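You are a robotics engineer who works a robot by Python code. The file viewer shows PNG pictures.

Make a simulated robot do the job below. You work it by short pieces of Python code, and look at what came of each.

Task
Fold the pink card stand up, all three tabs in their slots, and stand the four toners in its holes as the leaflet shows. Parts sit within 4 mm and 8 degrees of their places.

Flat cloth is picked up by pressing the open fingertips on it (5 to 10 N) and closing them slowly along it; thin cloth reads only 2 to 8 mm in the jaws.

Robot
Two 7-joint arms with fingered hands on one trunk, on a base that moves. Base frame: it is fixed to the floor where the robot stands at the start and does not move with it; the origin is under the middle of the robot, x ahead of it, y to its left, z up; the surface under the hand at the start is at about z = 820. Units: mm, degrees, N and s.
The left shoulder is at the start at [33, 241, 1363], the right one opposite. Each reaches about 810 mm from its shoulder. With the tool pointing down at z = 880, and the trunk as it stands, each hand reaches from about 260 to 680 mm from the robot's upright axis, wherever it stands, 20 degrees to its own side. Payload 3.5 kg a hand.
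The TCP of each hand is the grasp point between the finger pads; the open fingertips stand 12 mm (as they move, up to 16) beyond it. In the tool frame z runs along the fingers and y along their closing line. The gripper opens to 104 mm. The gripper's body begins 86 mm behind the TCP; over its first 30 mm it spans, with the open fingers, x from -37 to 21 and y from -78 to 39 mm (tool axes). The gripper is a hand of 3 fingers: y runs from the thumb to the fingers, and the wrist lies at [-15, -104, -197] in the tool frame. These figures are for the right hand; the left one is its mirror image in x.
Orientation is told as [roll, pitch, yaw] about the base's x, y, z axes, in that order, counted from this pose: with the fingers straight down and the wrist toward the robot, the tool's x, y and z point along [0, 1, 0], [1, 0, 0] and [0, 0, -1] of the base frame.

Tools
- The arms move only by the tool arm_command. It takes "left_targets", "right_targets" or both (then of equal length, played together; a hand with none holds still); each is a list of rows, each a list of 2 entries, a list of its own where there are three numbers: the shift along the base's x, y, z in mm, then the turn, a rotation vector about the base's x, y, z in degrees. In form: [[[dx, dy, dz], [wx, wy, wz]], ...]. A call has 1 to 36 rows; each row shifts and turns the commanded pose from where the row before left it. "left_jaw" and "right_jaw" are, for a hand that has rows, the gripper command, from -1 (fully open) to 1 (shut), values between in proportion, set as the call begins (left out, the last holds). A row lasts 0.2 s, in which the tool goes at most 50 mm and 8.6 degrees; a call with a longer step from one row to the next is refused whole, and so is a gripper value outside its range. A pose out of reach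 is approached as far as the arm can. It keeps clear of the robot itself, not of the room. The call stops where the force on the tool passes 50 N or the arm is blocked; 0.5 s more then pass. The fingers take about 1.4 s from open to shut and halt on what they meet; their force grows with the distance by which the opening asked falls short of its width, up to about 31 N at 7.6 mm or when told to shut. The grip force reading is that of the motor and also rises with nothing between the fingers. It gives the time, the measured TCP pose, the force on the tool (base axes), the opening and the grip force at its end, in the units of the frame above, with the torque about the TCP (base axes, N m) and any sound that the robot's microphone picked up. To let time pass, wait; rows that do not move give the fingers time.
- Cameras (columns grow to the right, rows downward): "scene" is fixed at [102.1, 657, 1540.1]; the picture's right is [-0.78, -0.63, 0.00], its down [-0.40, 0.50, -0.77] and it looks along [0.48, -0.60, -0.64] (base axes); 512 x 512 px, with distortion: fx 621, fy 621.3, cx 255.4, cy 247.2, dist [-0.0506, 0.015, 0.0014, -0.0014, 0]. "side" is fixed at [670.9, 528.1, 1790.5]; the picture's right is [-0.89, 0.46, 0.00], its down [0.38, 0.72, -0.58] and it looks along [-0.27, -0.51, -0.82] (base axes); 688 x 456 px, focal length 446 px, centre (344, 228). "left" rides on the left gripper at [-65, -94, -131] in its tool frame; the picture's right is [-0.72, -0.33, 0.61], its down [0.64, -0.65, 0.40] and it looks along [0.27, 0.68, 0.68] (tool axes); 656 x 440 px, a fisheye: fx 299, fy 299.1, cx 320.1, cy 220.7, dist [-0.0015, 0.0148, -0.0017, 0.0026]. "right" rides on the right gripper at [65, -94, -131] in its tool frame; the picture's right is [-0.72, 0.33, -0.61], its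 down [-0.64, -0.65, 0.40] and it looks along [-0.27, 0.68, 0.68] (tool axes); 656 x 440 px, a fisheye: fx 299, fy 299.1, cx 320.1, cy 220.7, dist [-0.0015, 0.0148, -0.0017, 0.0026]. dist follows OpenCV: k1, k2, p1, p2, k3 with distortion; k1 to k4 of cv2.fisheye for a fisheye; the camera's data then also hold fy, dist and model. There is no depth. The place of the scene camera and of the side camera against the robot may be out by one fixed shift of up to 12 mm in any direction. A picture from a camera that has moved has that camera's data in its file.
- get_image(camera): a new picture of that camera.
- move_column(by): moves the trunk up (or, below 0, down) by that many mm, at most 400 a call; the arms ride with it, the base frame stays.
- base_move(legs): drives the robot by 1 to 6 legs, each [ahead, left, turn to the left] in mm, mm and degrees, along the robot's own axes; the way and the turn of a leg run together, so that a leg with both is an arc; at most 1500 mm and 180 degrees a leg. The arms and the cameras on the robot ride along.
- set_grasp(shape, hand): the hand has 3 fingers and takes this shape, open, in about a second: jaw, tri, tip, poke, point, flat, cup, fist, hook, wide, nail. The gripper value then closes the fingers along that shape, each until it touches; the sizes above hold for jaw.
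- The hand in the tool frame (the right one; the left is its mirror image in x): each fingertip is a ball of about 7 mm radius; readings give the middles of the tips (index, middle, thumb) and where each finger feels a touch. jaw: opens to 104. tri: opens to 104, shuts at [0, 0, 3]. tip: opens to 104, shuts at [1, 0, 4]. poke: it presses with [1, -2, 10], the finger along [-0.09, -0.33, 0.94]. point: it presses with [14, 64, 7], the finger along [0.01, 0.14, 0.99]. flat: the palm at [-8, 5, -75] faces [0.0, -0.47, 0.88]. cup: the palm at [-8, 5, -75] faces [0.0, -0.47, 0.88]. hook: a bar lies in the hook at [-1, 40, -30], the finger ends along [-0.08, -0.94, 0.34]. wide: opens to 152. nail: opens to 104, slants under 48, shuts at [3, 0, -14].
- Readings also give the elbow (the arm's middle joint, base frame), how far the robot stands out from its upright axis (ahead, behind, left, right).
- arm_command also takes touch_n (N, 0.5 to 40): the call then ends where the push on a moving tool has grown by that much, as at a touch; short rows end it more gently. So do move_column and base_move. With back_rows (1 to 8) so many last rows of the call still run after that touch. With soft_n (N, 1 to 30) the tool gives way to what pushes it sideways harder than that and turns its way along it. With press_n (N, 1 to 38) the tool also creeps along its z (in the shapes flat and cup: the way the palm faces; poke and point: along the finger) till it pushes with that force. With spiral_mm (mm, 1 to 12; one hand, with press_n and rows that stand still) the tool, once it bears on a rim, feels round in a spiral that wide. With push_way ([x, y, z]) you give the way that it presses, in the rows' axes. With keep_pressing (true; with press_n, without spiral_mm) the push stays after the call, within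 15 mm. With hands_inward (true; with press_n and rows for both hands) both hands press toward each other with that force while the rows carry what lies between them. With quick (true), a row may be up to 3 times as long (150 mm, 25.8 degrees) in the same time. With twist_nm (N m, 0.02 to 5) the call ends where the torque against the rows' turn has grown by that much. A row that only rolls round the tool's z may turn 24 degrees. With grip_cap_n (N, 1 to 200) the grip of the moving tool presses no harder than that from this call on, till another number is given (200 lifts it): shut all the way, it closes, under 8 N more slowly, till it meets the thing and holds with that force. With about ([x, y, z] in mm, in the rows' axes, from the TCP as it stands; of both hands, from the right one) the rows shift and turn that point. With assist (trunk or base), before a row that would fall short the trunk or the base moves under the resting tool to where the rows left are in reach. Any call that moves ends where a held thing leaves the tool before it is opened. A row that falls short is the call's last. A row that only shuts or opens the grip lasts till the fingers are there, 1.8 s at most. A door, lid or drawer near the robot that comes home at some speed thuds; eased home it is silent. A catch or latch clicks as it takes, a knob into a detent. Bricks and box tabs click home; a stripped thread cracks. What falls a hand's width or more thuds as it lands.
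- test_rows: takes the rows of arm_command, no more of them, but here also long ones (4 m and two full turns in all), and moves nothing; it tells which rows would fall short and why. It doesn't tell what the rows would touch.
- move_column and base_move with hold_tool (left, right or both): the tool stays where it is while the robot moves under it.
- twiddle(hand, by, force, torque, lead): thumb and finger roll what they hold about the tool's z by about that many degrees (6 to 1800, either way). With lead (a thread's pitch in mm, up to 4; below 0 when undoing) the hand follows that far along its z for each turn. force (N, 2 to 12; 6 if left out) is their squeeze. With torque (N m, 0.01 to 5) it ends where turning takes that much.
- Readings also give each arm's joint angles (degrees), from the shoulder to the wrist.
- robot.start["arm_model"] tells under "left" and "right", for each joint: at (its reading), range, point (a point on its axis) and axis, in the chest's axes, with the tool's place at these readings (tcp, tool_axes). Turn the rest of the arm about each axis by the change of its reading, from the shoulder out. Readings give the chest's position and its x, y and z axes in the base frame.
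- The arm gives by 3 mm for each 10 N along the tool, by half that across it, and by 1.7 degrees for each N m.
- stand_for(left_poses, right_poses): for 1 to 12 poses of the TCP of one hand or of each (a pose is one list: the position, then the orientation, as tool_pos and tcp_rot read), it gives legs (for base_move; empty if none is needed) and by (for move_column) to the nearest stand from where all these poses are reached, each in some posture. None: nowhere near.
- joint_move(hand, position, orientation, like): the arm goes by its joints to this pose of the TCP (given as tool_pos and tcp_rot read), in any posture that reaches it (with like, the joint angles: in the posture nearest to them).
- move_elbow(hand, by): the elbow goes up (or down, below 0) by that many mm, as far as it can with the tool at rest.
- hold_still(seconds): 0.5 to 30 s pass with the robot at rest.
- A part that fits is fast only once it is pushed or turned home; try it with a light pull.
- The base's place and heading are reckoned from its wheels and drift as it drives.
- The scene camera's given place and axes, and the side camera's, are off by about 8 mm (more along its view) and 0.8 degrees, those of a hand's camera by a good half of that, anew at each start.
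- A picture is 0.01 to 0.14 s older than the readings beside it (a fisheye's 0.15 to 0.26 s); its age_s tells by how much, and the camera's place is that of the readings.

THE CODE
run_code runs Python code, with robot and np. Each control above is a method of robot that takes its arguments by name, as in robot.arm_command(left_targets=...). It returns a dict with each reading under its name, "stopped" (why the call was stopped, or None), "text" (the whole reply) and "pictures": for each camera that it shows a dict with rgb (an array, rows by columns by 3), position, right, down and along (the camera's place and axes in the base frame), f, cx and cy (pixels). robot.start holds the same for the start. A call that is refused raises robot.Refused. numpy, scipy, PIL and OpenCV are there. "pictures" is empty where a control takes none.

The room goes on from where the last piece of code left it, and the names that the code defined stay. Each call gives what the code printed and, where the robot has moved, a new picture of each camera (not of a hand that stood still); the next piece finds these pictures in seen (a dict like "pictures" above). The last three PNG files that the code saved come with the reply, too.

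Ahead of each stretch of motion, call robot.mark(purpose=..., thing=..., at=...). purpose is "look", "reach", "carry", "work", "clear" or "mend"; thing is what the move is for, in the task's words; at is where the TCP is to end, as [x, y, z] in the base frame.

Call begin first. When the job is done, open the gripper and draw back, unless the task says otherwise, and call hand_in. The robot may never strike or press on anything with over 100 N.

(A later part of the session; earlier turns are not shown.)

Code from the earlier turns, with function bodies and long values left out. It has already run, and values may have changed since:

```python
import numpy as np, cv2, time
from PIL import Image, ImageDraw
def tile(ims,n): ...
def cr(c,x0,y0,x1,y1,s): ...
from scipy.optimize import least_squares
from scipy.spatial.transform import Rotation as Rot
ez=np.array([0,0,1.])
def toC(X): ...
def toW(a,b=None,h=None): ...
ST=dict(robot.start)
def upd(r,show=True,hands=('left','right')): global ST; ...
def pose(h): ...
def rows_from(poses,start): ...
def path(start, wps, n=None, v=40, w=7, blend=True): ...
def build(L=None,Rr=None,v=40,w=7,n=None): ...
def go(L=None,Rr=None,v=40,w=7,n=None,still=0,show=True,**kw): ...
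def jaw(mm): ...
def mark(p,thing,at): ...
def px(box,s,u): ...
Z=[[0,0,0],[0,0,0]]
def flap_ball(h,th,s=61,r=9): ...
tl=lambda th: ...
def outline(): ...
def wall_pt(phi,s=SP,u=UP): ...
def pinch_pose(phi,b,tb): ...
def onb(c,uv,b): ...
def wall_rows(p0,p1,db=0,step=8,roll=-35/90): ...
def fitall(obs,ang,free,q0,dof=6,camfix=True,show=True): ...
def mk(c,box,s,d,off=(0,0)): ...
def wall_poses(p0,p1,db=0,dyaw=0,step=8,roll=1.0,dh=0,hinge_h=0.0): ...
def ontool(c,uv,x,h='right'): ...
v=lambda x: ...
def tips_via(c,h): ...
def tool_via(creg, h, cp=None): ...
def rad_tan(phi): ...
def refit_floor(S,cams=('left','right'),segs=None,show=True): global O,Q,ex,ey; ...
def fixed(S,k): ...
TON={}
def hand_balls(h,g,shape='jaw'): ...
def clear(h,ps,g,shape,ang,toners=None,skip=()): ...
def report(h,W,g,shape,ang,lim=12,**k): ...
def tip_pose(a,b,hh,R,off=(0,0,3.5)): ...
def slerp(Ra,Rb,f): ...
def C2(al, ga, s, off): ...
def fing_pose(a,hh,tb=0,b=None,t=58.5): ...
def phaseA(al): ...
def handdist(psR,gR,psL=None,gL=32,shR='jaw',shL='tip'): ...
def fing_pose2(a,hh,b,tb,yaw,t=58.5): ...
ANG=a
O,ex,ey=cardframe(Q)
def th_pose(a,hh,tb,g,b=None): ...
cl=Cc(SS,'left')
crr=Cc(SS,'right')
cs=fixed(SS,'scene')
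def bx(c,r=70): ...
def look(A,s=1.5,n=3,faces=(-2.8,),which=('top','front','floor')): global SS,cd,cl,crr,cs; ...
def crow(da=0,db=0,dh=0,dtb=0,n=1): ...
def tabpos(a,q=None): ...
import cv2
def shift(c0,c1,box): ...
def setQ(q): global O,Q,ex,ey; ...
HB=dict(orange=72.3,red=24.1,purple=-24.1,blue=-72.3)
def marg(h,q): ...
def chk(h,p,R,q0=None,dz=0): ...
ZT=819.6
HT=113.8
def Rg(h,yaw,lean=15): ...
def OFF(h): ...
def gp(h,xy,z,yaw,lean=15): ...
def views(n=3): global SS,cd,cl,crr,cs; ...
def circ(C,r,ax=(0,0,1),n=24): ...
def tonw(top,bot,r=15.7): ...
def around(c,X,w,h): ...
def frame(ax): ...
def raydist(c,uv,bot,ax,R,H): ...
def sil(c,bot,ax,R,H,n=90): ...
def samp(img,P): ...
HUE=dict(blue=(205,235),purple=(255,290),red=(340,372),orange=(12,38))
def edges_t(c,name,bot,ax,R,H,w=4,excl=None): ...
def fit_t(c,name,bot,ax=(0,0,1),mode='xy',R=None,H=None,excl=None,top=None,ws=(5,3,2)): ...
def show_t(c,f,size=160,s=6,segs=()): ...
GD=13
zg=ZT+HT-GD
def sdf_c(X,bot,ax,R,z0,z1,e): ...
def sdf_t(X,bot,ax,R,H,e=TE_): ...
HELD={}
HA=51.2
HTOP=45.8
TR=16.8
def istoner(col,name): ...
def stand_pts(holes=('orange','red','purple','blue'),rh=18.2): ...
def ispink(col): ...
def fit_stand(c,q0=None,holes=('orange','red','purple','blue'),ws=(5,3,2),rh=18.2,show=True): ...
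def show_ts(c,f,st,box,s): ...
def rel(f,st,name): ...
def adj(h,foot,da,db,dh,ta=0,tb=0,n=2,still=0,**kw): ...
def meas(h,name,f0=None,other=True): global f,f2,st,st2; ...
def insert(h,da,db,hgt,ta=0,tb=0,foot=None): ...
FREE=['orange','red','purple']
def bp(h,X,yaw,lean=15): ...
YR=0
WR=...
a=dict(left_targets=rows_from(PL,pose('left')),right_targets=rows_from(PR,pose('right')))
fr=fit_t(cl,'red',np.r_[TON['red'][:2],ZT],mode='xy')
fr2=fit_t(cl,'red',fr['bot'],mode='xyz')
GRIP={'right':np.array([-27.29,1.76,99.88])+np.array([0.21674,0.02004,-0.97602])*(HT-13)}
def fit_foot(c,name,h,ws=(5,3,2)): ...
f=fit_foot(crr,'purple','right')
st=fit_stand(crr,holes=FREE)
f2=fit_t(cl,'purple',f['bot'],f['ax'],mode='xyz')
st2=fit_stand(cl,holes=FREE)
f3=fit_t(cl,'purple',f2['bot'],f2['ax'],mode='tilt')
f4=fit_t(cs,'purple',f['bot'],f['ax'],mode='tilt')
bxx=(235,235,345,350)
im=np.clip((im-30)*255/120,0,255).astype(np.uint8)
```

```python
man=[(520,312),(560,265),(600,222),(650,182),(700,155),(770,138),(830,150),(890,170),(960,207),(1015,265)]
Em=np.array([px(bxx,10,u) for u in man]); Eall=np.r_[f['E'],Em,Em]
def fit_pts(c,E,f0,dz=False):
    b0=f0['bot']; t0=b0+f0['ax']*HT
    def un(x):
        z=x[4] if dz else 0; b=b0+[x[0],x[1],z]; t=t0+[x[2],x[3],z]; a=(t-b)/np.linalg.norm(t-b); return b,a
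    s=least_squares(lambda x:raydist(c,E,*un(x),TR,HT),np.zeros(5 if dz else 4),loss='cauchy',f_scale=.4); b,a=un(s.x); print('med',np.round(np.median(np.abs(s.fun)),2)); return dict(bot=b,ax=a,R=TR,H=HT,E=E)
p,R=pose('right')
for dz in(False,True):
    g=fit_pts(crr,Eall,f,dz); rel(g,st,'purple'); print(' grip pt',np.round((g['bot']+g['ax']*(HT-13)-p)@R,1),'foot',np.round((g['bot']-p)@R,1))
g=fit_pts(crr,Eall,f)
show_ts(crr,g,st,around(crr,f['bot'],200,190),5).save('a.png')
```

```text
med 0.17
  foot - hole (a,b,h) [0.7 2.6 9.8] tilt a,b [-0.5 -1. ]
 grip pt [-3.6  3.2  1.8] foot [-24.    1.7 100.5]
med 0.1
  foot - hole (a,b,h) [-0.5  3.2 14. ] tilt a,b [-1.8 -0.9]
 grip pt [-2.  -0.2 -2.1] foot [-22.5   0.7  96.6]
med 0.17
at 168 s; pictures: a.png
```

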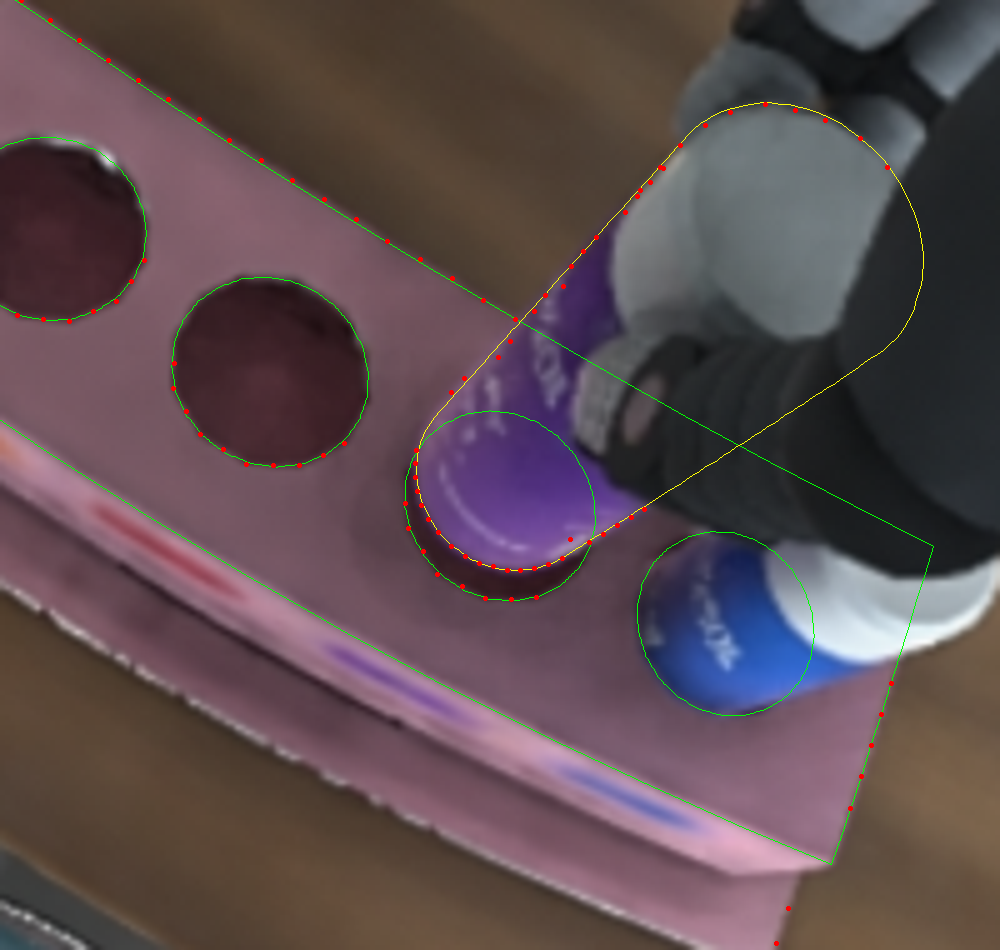

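```python
def adjrows(h,foot,da,db,dh,ta=0,tb=0,n=2):
    p,R=pose(h); dR=Rot.from_rotvec(np.radians(ex*tb-ey*ta)).as_matrix(); p2=foot+ex*da+ey*db+ez*dh+dR@(p-foot); return (p2,dR@R)
GRIP['right']=np.array([-3.2,2.2,1.0]); HELD['right']=((g['bot']-p)@R,g['ax']@R)
TON['red']=(fr['bot']+fr2['bot'])/2+[0,0,HT]; GL=gp('left',TON['red'],zg,YR)
PR_=adjrows('right',g['bot'],0.4,-2.9,-6.5,-0.7,-1.0)
mark('carry','purple toner (the left hand reaches for the red toner)',PR_[0])
r=go([GL],[PR_],n=4)
views(4)
f=fit_foot(crr,'purple','right'); st=fit_stand(crr,holes=FREE); rel(f,st,'purple')
f2=fit_t(cl,'purple',f['bot'],f['ax'],mode='xyz'); st2=fit_stand(cl,holes=FREE); rel(f2,st2,'purple')
fr=fit_t(cl,'red',fr['bot'],mode='xyz'); p,R=pose('left'); axl=(fr['bot']+[0,0,HT-GD]-p)@R; print('red axis in tool',np.round(axl,1),OFF('left'))
tile([show_ts(crr,f,st,around(crr,f['bot'],140,140),6.5),show_t(cl,fr,150,6)],2).save('a.png')
```

```text
t 168.9 stopped: None
  left C [ 44.9 283.5 103.4] rot [-14.9, -0.1, 0.0] F [-0.4 -0.9 -0.2] gap 61.5 grip 0.0 tips [[-5.9, 37.9, 4.2], [11.1, 38.2, 4.2], [-0.4, -40.1, 3.6]]
  right C [ 50.2 -21.7 152.7] rot [11.6, -0.6, 12.1] F [-0.2 -0.3 -1.1] gap 28.0 grip 12.1 tips [[6.5, 17.8, 2.8], [-11.5, 19.6, 4.8], [0.3, -23.5, 2.0]]
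   right_touch : [[2.6, 14.1, 2.9], [-9.2, 14.8, 3.9], [-0.8, -18.3, 1.7]]
   left joints allow a turn about the tool's z of : [10.0, -130.0]
   right joints allow a turn about the tool's z of : [70.0, -90.0]
purple n 37 med 0.33
stand origin C [ 3.2 -1.7  0.9] dyaw -0.16 n 66 med 0.18 {'fend': (13, -1.6), 'end': (15, -0.04), 'red': (10, -0.03), 'orange': (11, 0.09), 'rear': (17, -0.0)}
  foot - hole (a,b,h) [-1.6  0.6  3.6] tilt a,b [-0.2  0.4]
purple xyz bot [483.5  41.1 871.2] top [483.   41.7 985. ] R 16.8 H 113.8 n 50 med 0.24
stand origin C [ 1.1 -2.3 -2.2] dyaw 0.05 n 51 med 0.15 {'fend': (2, -0.05), 'end': (3, -0.36), 'purple': (3, -0.07), 'red': (12, -0.06), 'orange': (11, -0.03), 'rear': (20, 0.1)}
  foot - hole (a,b,h) [-2.8  1.3  5.3] tilt a,b [-0.2  0.4]
red xyz bot [411.5 341.  818.6] top [411.5 341.  932.4] R 16.8 H 113.8 n 68 med 0.17
red axis in tool [1.7 0.9 6.1] [2.2 0.8 3.5]
at 169 s; pictures: scene, right, left, side, a.png
```

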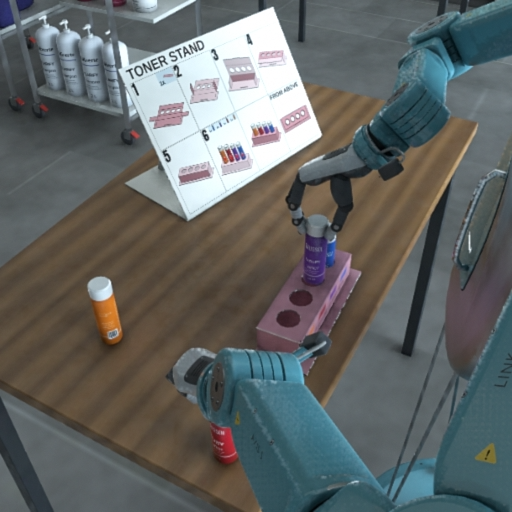

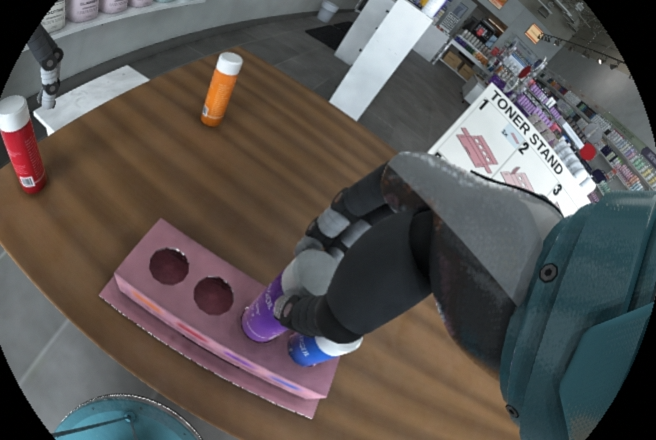

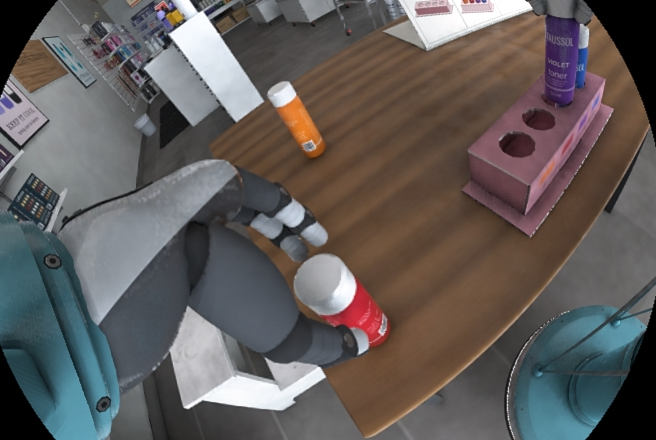

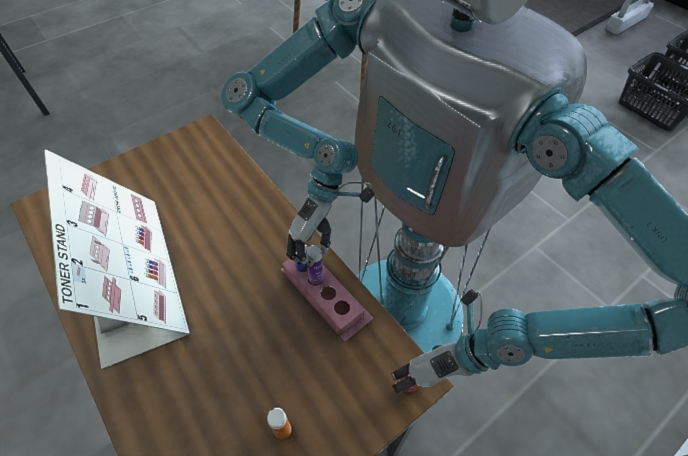

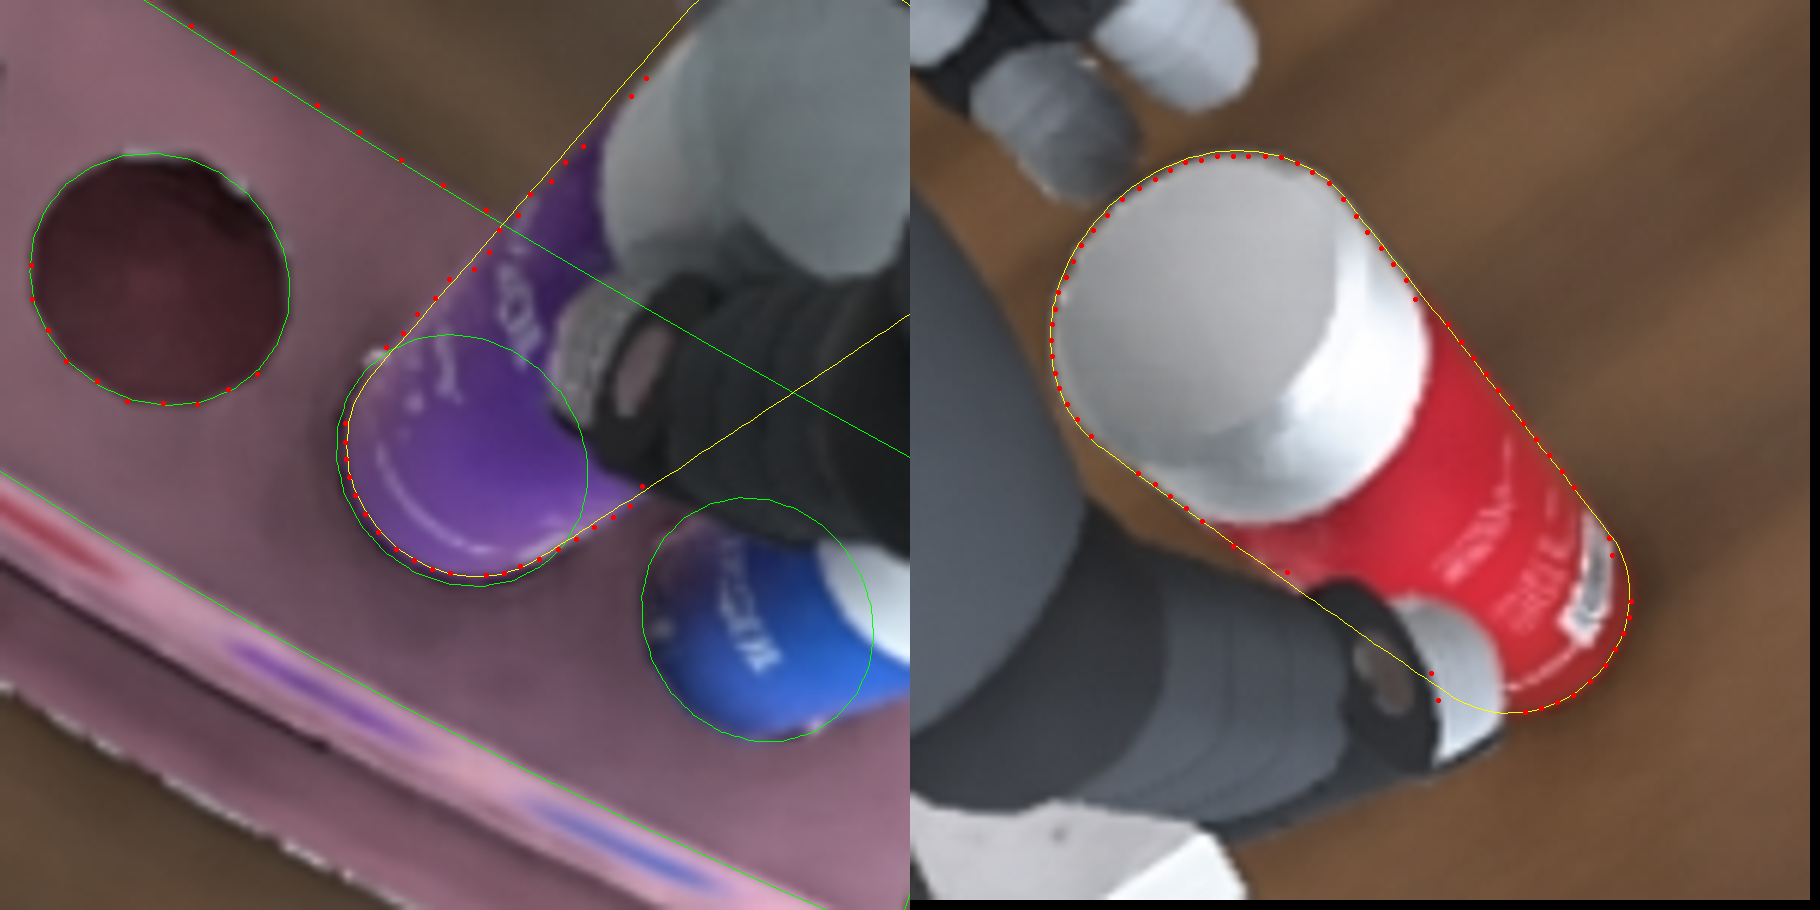

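```python
mark('carry','purple toner',pose('right')[0]-ez*50)
r=insert('right',2.1,-0.6,4.5)
views(3)
tile([cr(crr,180,220,400,420,4.3),cr(cl,480,0,640,200,4.3)],2).save('a.png')
```

```text
t 172.6 stopped: stopped in row 16 (right hand): the force on the tool changed by as much as was asked; the commanded pose now lies on the row's line, as far along as the tool got
  right C [ 52.9 -21.3 102.7] rot [11.6, -0.6, 12.1] F [-0.1 -0.7  1.7] gap 27.6 grip 11.5 tips [[6.5, 17.8, 2.8], [-10.8, 19.3, 2.6], [0.9, -23.3, 2.5]]
   right_touch : [[3.0, 13.5, 3.1], [-9.3, 15.5, 4.9], [-0.8, -18.0, 1.5]]
   right joints allow a turn about the tool's z of : [80.0, -360.0]
   stopped in row 16 (right hand) : the force on the tool changed by as much as was asked; the commanded pose now lies on the row's line, as far along as the tool got
went down 50.0 of 50.3
at 173 s; pictures: scene, right, side, a.png
```

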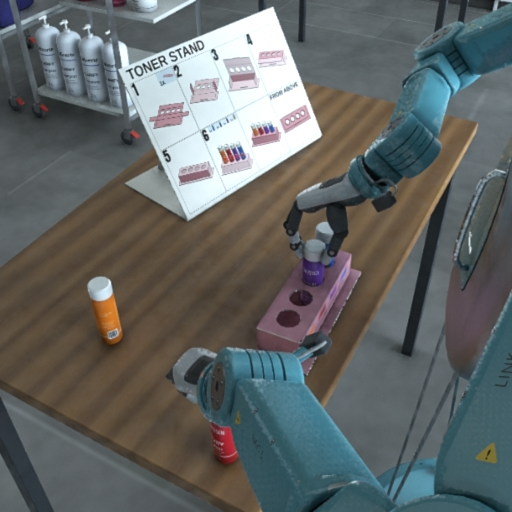

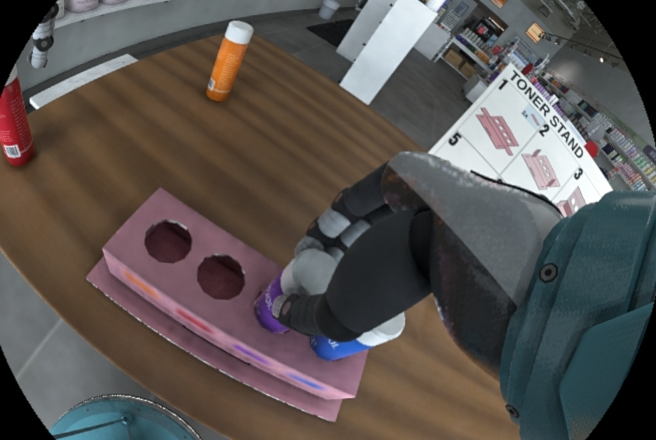

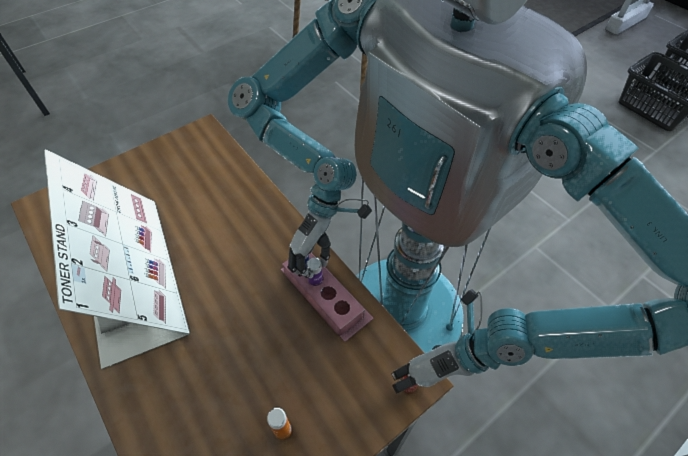

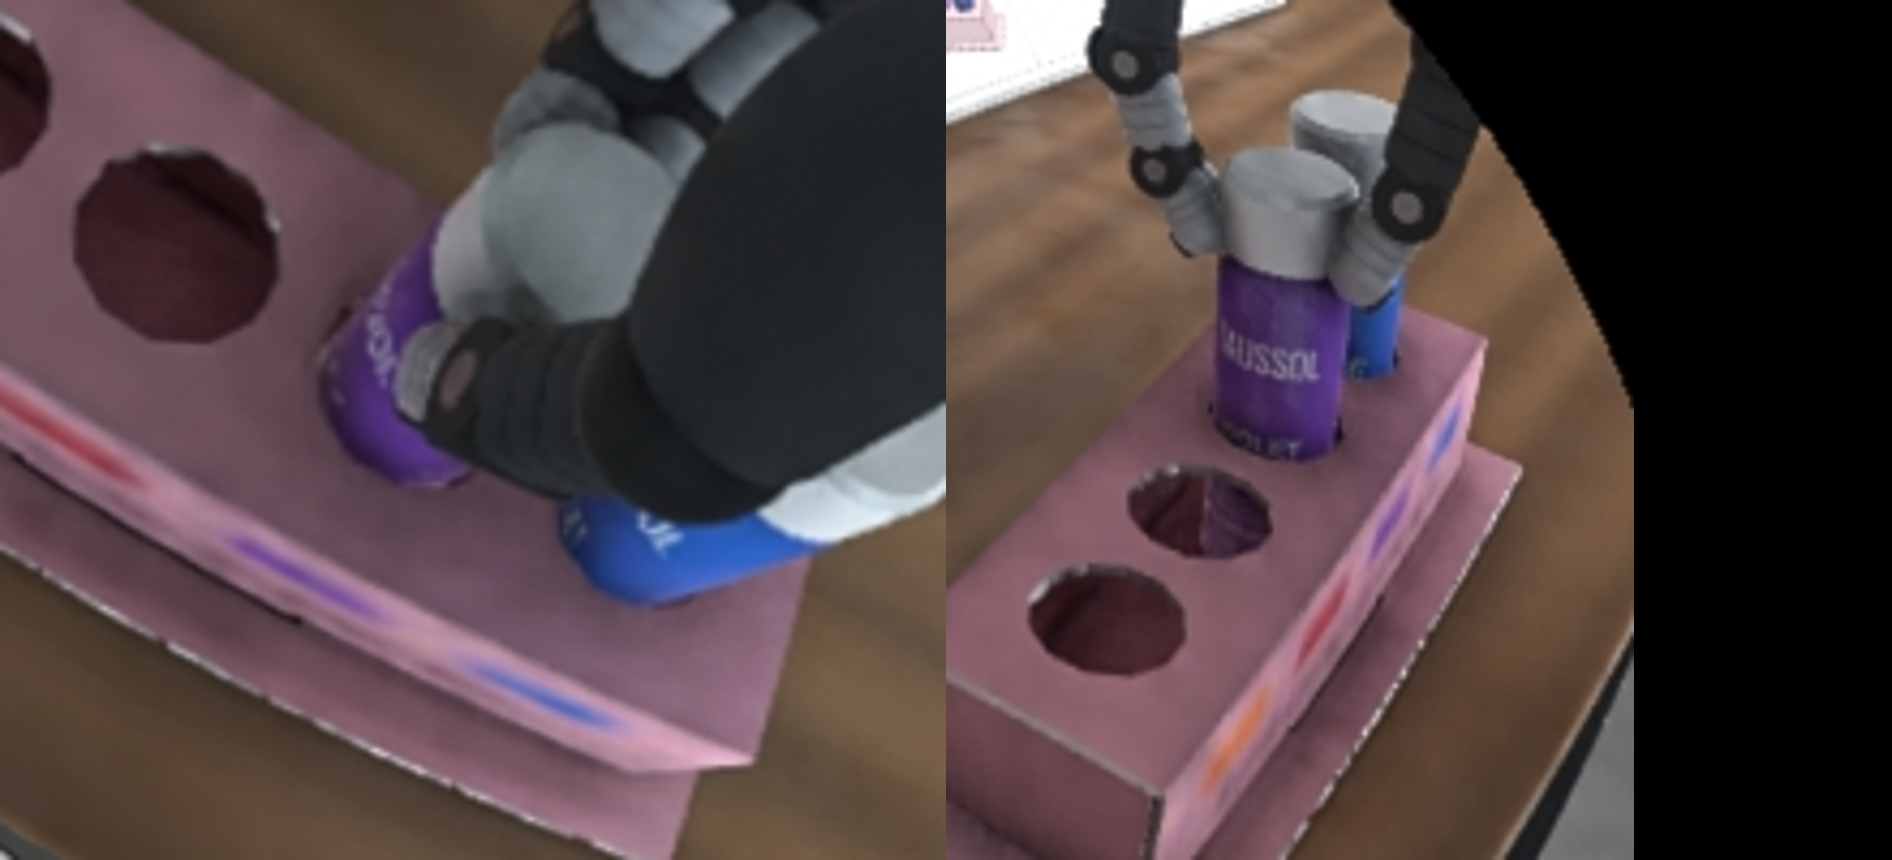

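```python
TON['purple']=toW(HA,HB['purple'],HT); FREE=['orange','red']
dl=pose('left')[1]@np.array([-0.3,0,2.4])
mark('reach','red toner (the right hand leaves the purple toner)',pose('left')[0]+dl)
r=upd(robot.arm_command(left_targets=[[v(dl),[0,0,0]]]+[Z]*5,right_targets=[Z]*3+crow(0,0,10,0,1)+crow(0,0,18,0,1)+crow(0,-2,14,0,1),left_jaw=1.0,right_jaw=jaw(62),grip_cap_n=7.5))
views(3)
p,R=pose('left'); f=fit_t(cl,'red',p+R@OFF('left')-[0,0,HT-GD],mode='xyz'); HELD['left']=((f['bot']-p)@R,f['ax']@R); GRIP['left']=(f['bot']+f['ax']*(HT-13)-p)@R; print(HELD['left'],GRIP['left'])
show_t(cl,f).save('a.png')
pL,RL=pose('left'); pR,RR=pose('right')
WL=[(pL+ez*25,RL),bp('left',toW(50,220,HTOP+20),1),bp('left',toW(HA,70,HTOP+20),3),bp('left',toW(HA,HB['red']+1,HTOP+9),4)]
WR=[(pR+ez*15-ey*50,RR),(toW(70,-290,165),Rg('right',18,12))]
PL=[pose('left')]*1+path(pose('left'),WL,13,30,6); PR=path(pose('right'),WR,11,36,6)+[WR[-1]]*3
a=dict(left_targets=rows_from(PL,pose('left')),right_targets=rows_from(PR,pose('right')))
print([round(np.linalg.norm(x[0])) for x in a['left_targets']],[round(np.linalg.norm(x[0])) for x in a['right_targets']])
print([handdist(y,62,x,26,'jaw','jaw') for x,y in zip(PL,PR)])
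oth={k:TON[k] for k in('purple','orange','blue')}
print([round(min(clear('left',x,26,'jaw',ANG,oth).values())) for x in PL]); print([round(min(clear('right',x,62,'jaw',ANG,oth).values())) for x in PR])
print([tuple(np.round(toC(x[0]+x[1]@HELD['left'][0])).astype(int).tolist()) for x in PL])
print(robot.test_rows(**a)['text'])
print(robot.test_rows(**build(WL+[bp('left',toW(HA,HB['red'],0),4)],None))['text'])
```

```text
t 174.2 stopped: None
  left C [ 45.9 280.8 100.4] rot [-14.9, -0.2, 0.0] F [ 0.8  0.2 -0.1] gap 25.2 grip 6.9 tips [[-5.7, 19.3, 5.3], [10.5, 19.5, 3.8], [0.4, -25.6, 3.8]]
  right C [ 52.2 -23.7 144.4] rot [11.6, -0.6, 12.0] F [-0.2 -0.3 -0.4] gap 61.0 grip 0.0 tips [[6.5, 37.7, 4.1], [-10.6, 37.5, 4.0], [-0.4, -38.6, 3.0]]
   left_touch : [[-3.3, 13.8, 3.2], [9.7, 14.1, 4.5], [-0.1, -18.7, 3.8]]
   left joints allow a turn about the tool's z of : [10.0, -130.0]
   right joints allow a turn about the tool's z of : [70.0, -90.0]
red xyz bot [412.9 341.8 816.3] top [412.9 341.8 930.1] R 16.8 H 113.8 n 55 med 0.26
(array([ 30.57159476,   0.40374014, 101.92071033]), array([-0.25713123,  0.00349065, -0.96637019])) [4.65276712 0.75559781 4.510595  ]
[0, 14, 17, 22, 25, 27, 28, 29, 28, 27, 25, 22, 19, 14] [15, 21, 25, 28, 30, 31, 30, 28, 25, 21, 15, 0, 0, 0]
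[237.1, 255.6, 272.9, 283.0, 293.2, 302.3, 304.6, 304.6, 301.8, 295.9, 286.3, 263.7, 244.9, 230.7]
[89, 103, 119, 132, 147, 149, 134, 123, 115, 107, 87, 69, 54, 44]
[32, 36, 40, 48, 66, 91, 116, 141, 154, 154, 154, 154, 154, 154]
[(47, 284, -6), (47, 284, 8), (48, 278, 24), (48, 260, 37), (49, 239, 52), (50, 217, 66), (50, 188, 66), (50, 160, 66), (51, 131, 66), (51, 104, 66), (51, 79, 66), (51, 57, 63), (51, 39, 58), (51, 25, 55)]
every row is in reach
left fingertips at the last pose, as now bent (base frame): [[492.0, 82.0, 981.0], [491.0, 99.0, 978.0], [446.0, 85.0, 980.0]]
right fingertips at the last pose, as now bent (base frame): [[596.0, -195.0, 984.0], [601.0, -210.0, 980.0], [525.0, -224.0, 984.0]]
every row is in reach
left fingertips at the last pose, as now bent (base frame): [[492.0, 81.0, 926.0], [492.0, 98.0, 923.0], [446.0, 84.0, 926.0]]
at 174 s; pictures: scene, right, left, side, a.png
```

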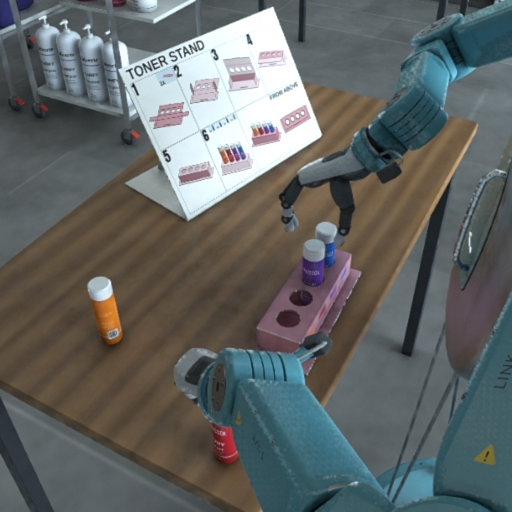

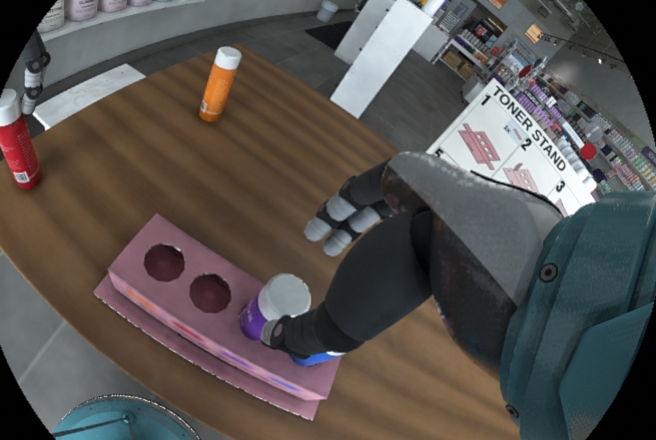

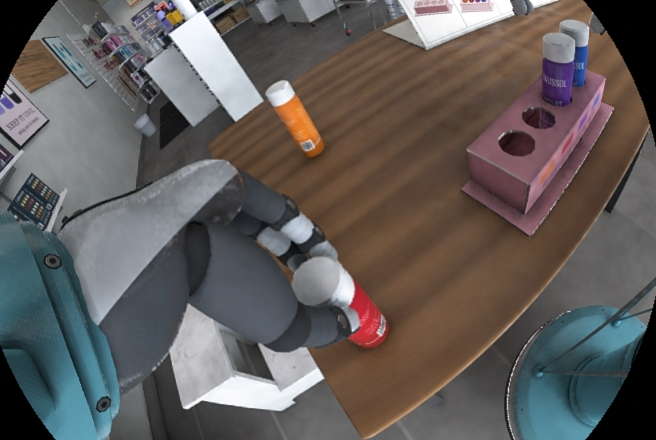

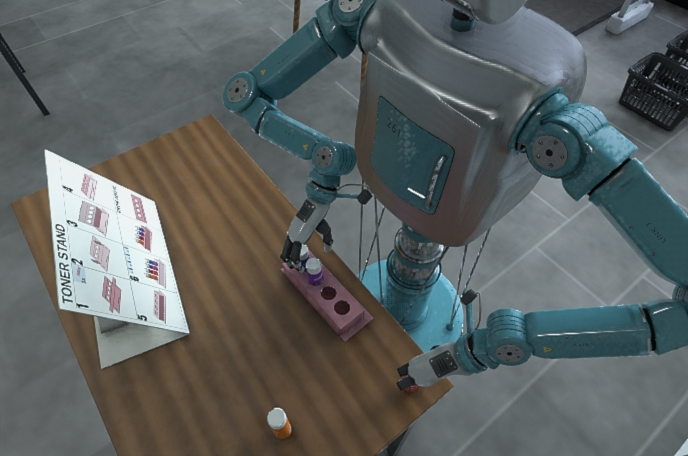

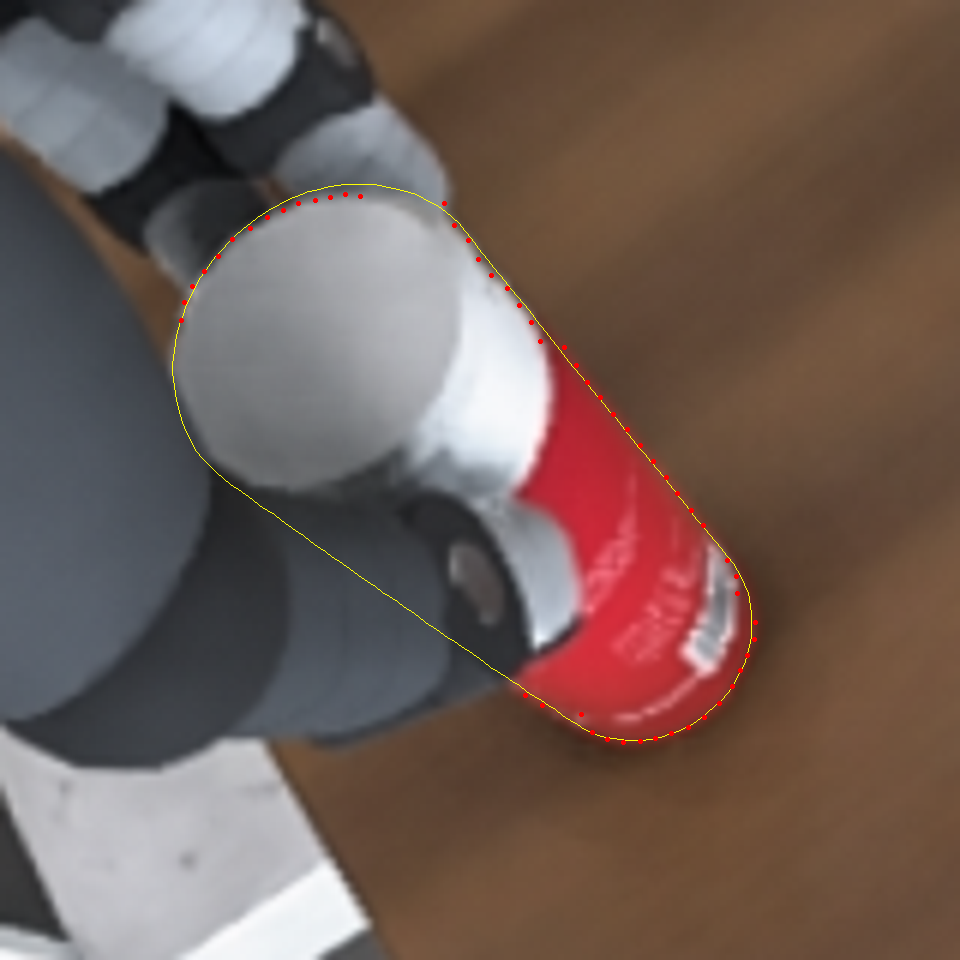

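```python
mark('carry','red toner',WL[-1][0])
r=upd(robot.arm_command(**a,left_jaw=1.0,grip_cap_n=12))
print(ST['left_joint angles'],ST['right_joint angles'])
def istoner(col,name):
    hsv=cv2.cvtColor(np.clip(col,0,255).astype(np.float32).reshape(-1,1,3)/255,cv2.COLOR_RGB2HSV)[:,0]; h=hsv[:,0]; lo,hi=HUE[name]
    body=(((h>lo)&(h<hi))|((h+360>lo)&(h+360<hi)))&(hsv[:,1]>(0.52 if name in('red','orange') else 0.25)); cap=(hsv[:,1]<0.16)&(hsv[:,2]>0.42)
    if name=='red': body&=hsv[:,2]>.42
    return body,cap
views(4); meas('left','red',other=False)
```

```text
t 177.4 stopped: None
  left C [ 48.4  22.8 162.5] rot [-15.1, -0.1, 3.7] F [ 0.3  0.  -0.3] gap 23.9 grip 11.8 tips [[-6.9, 16.9, 4.3], [10.8, 19.5, 4.2], [-0.5, -22.7, 2.7]]
  right C [  69.5 -289.5  164. ] rot [11.8, -0.2, 17.8] F [-0.2  0.6 -0.2] gap 61.0 grip 0.0 tips [[6.5, 37.7, 4.1], [-10.6, 37.5, 4.0], [-0.4, -38.6, 3.0]]
   left_touch : [[-5.6, 13.7, 4.2], [8.8, 14.7, 5.8], [-0.2, -17.6, 2.9]]
   left joints allow a turn about the tool's z of : [250.0, -30.0]
   right joints allow a turn about the tool's z of : [120.0, -10.0]
[31.6, 26.7, -59.4, 131.8, 13.4, -88.9, 67.3] [60.1, 84.0, -84.7, 131.4, 39.2, -40.7, 66.3]
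red tilt bot [471.7  85.8 878.5] top [473.   89.6 992.2] R 16.8 H 113.8 n 50 med 0.22
stand origin C [-1.2 -4.3  0.4] dyaw -0.08 n 48 med 0.15 {'fend': (12, -0.89), 'end': (16, -0.01), 'red': (6, 0.13), 'orange': (11, 0.15), 'rear': (3, 0.07)}
  foot - hole (a,b,h) [-2.1  1.4 10. ] tilt a,b [1.1 1.7]
at 177 s; pictures: scene, right, left, side, a.png
```

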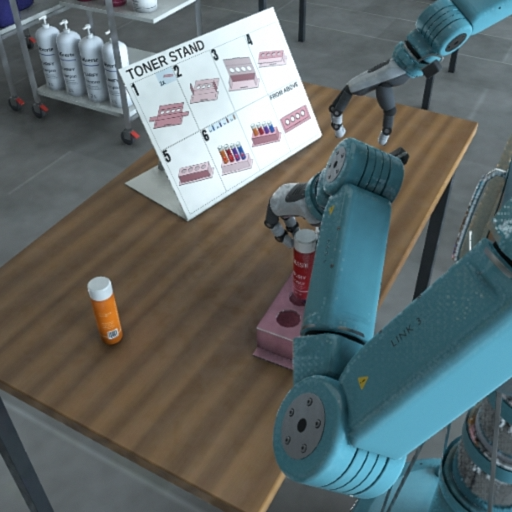

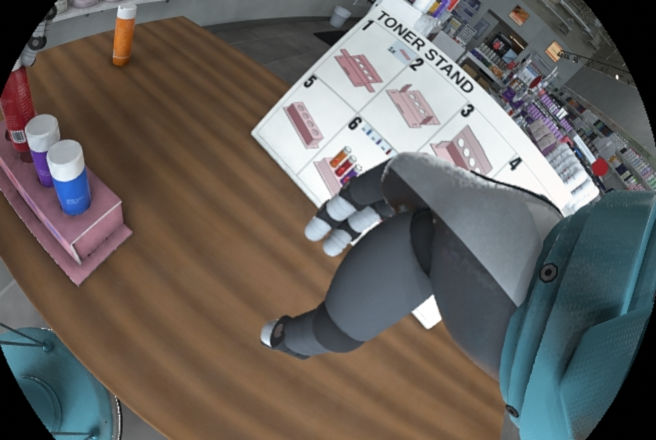

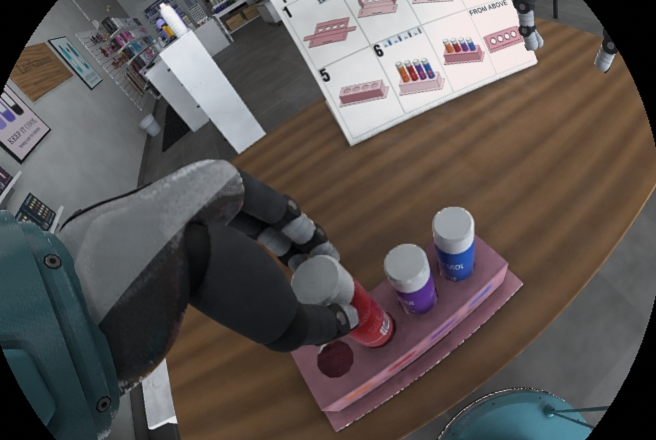

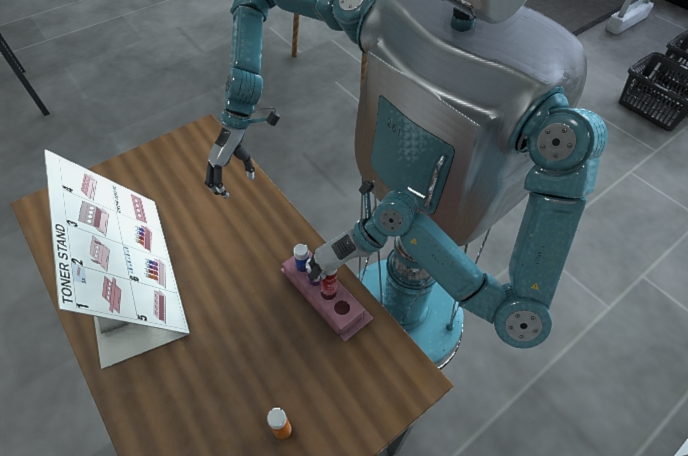

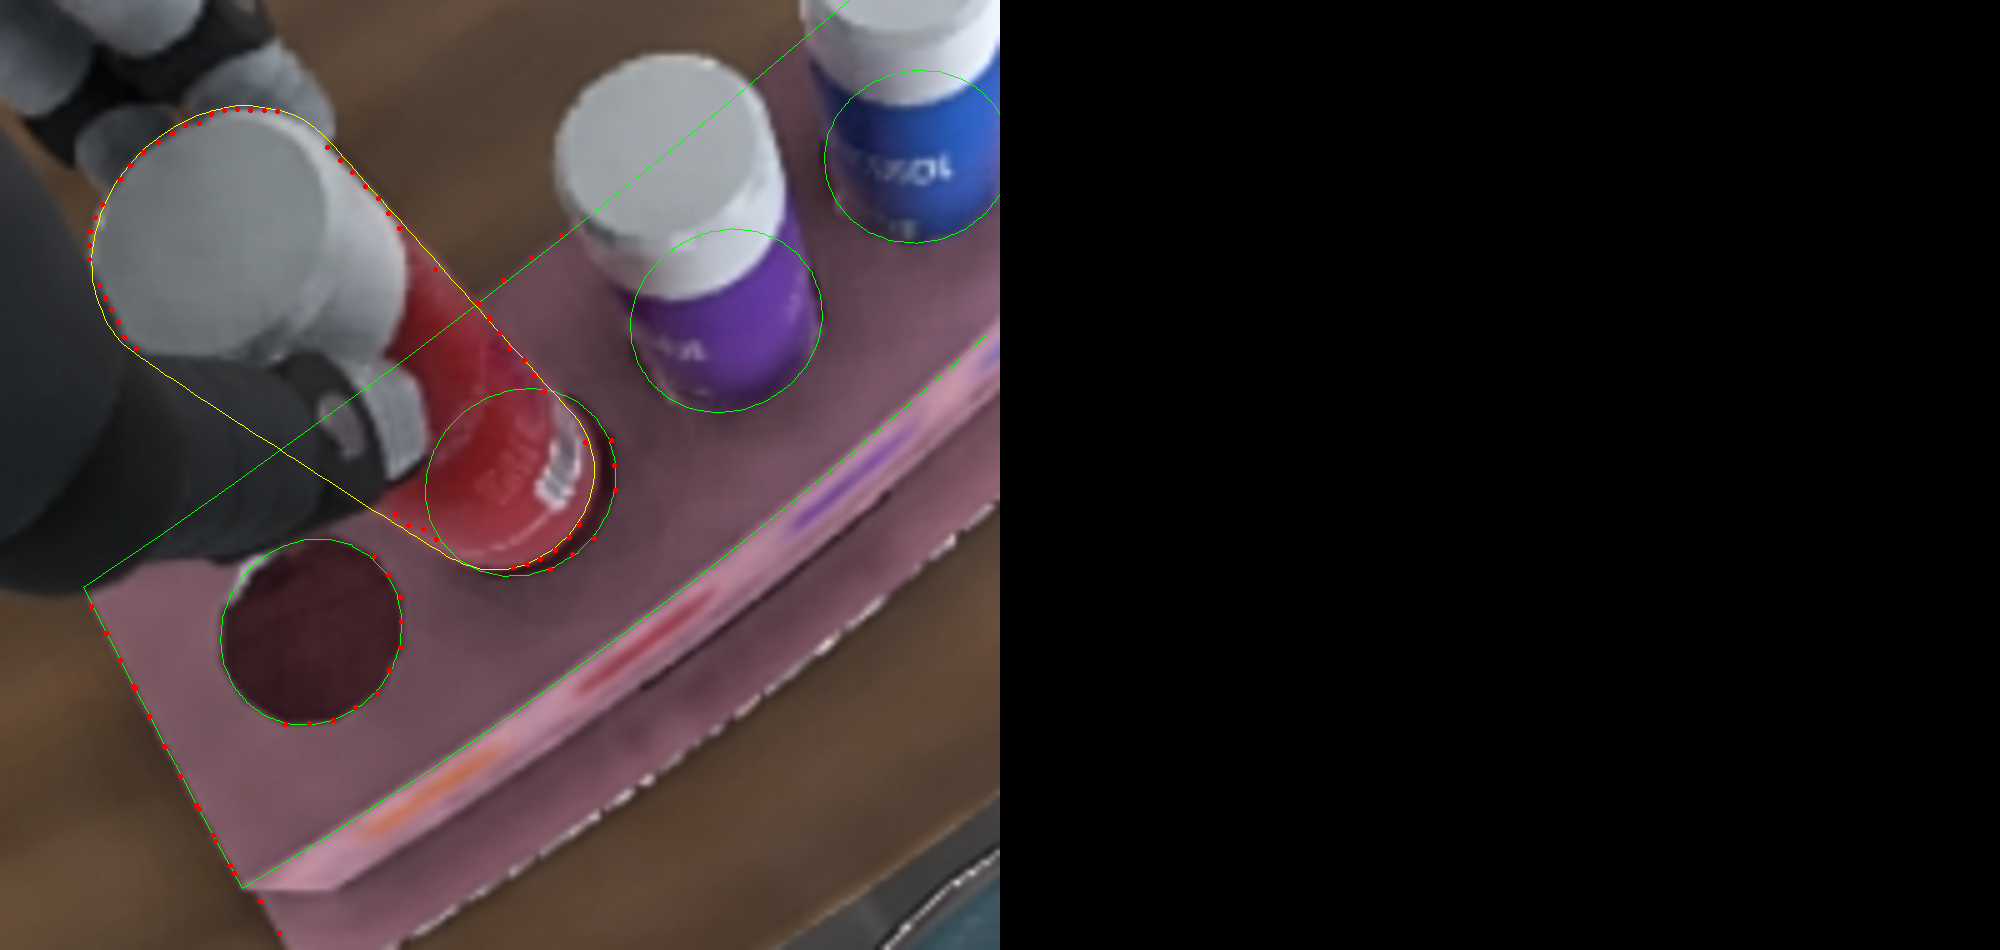

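```python
r=adj('left',f['bot'],3.0,-1.2,-7.5,1.1,1.7)
views(4); meas('left','red',other=False)
```

```text
t 178.2 stopped: None
  left C [ 51.5  18.6 155.4] rot [-13.3, -0.9, 3.7] F [-0.3  1.1 -0.3] gap 23.9 grip 12.7 tips [[-6.9, 16.9, 4.3], [10.8, 19.5, 4.2], [-0.5, -22.7, 2.7]]
   left_touch : [[-5.6, 13.8, 4.1], [8.6, 14.6, 5.3], [-1.4, -18.1, 3.0]]
   left joints allow a turn about the tool's z of : [250.0, -30.0]
red tilt bot [475.4  86.3 871.4] top [475.3  86.3 985.2] R 16.8 H 113.8 n 47 med 0.26
stand origin C [-0.9 -0.6 -0.3] dyaw -0.17 n 43 med 0.1 {'fend': (6, 0.05), 'end': (17, -0.03), 'red': (6, -0.08), 'orange': (11, 0.12), 'rear': (3, 0.11)}
  foot - hole (a,b,h) [ 1.3 -2.6  3.6] tilt a,b [-0.1  0. ]
at 178 s; pictures: scene, left, side, a.png
```

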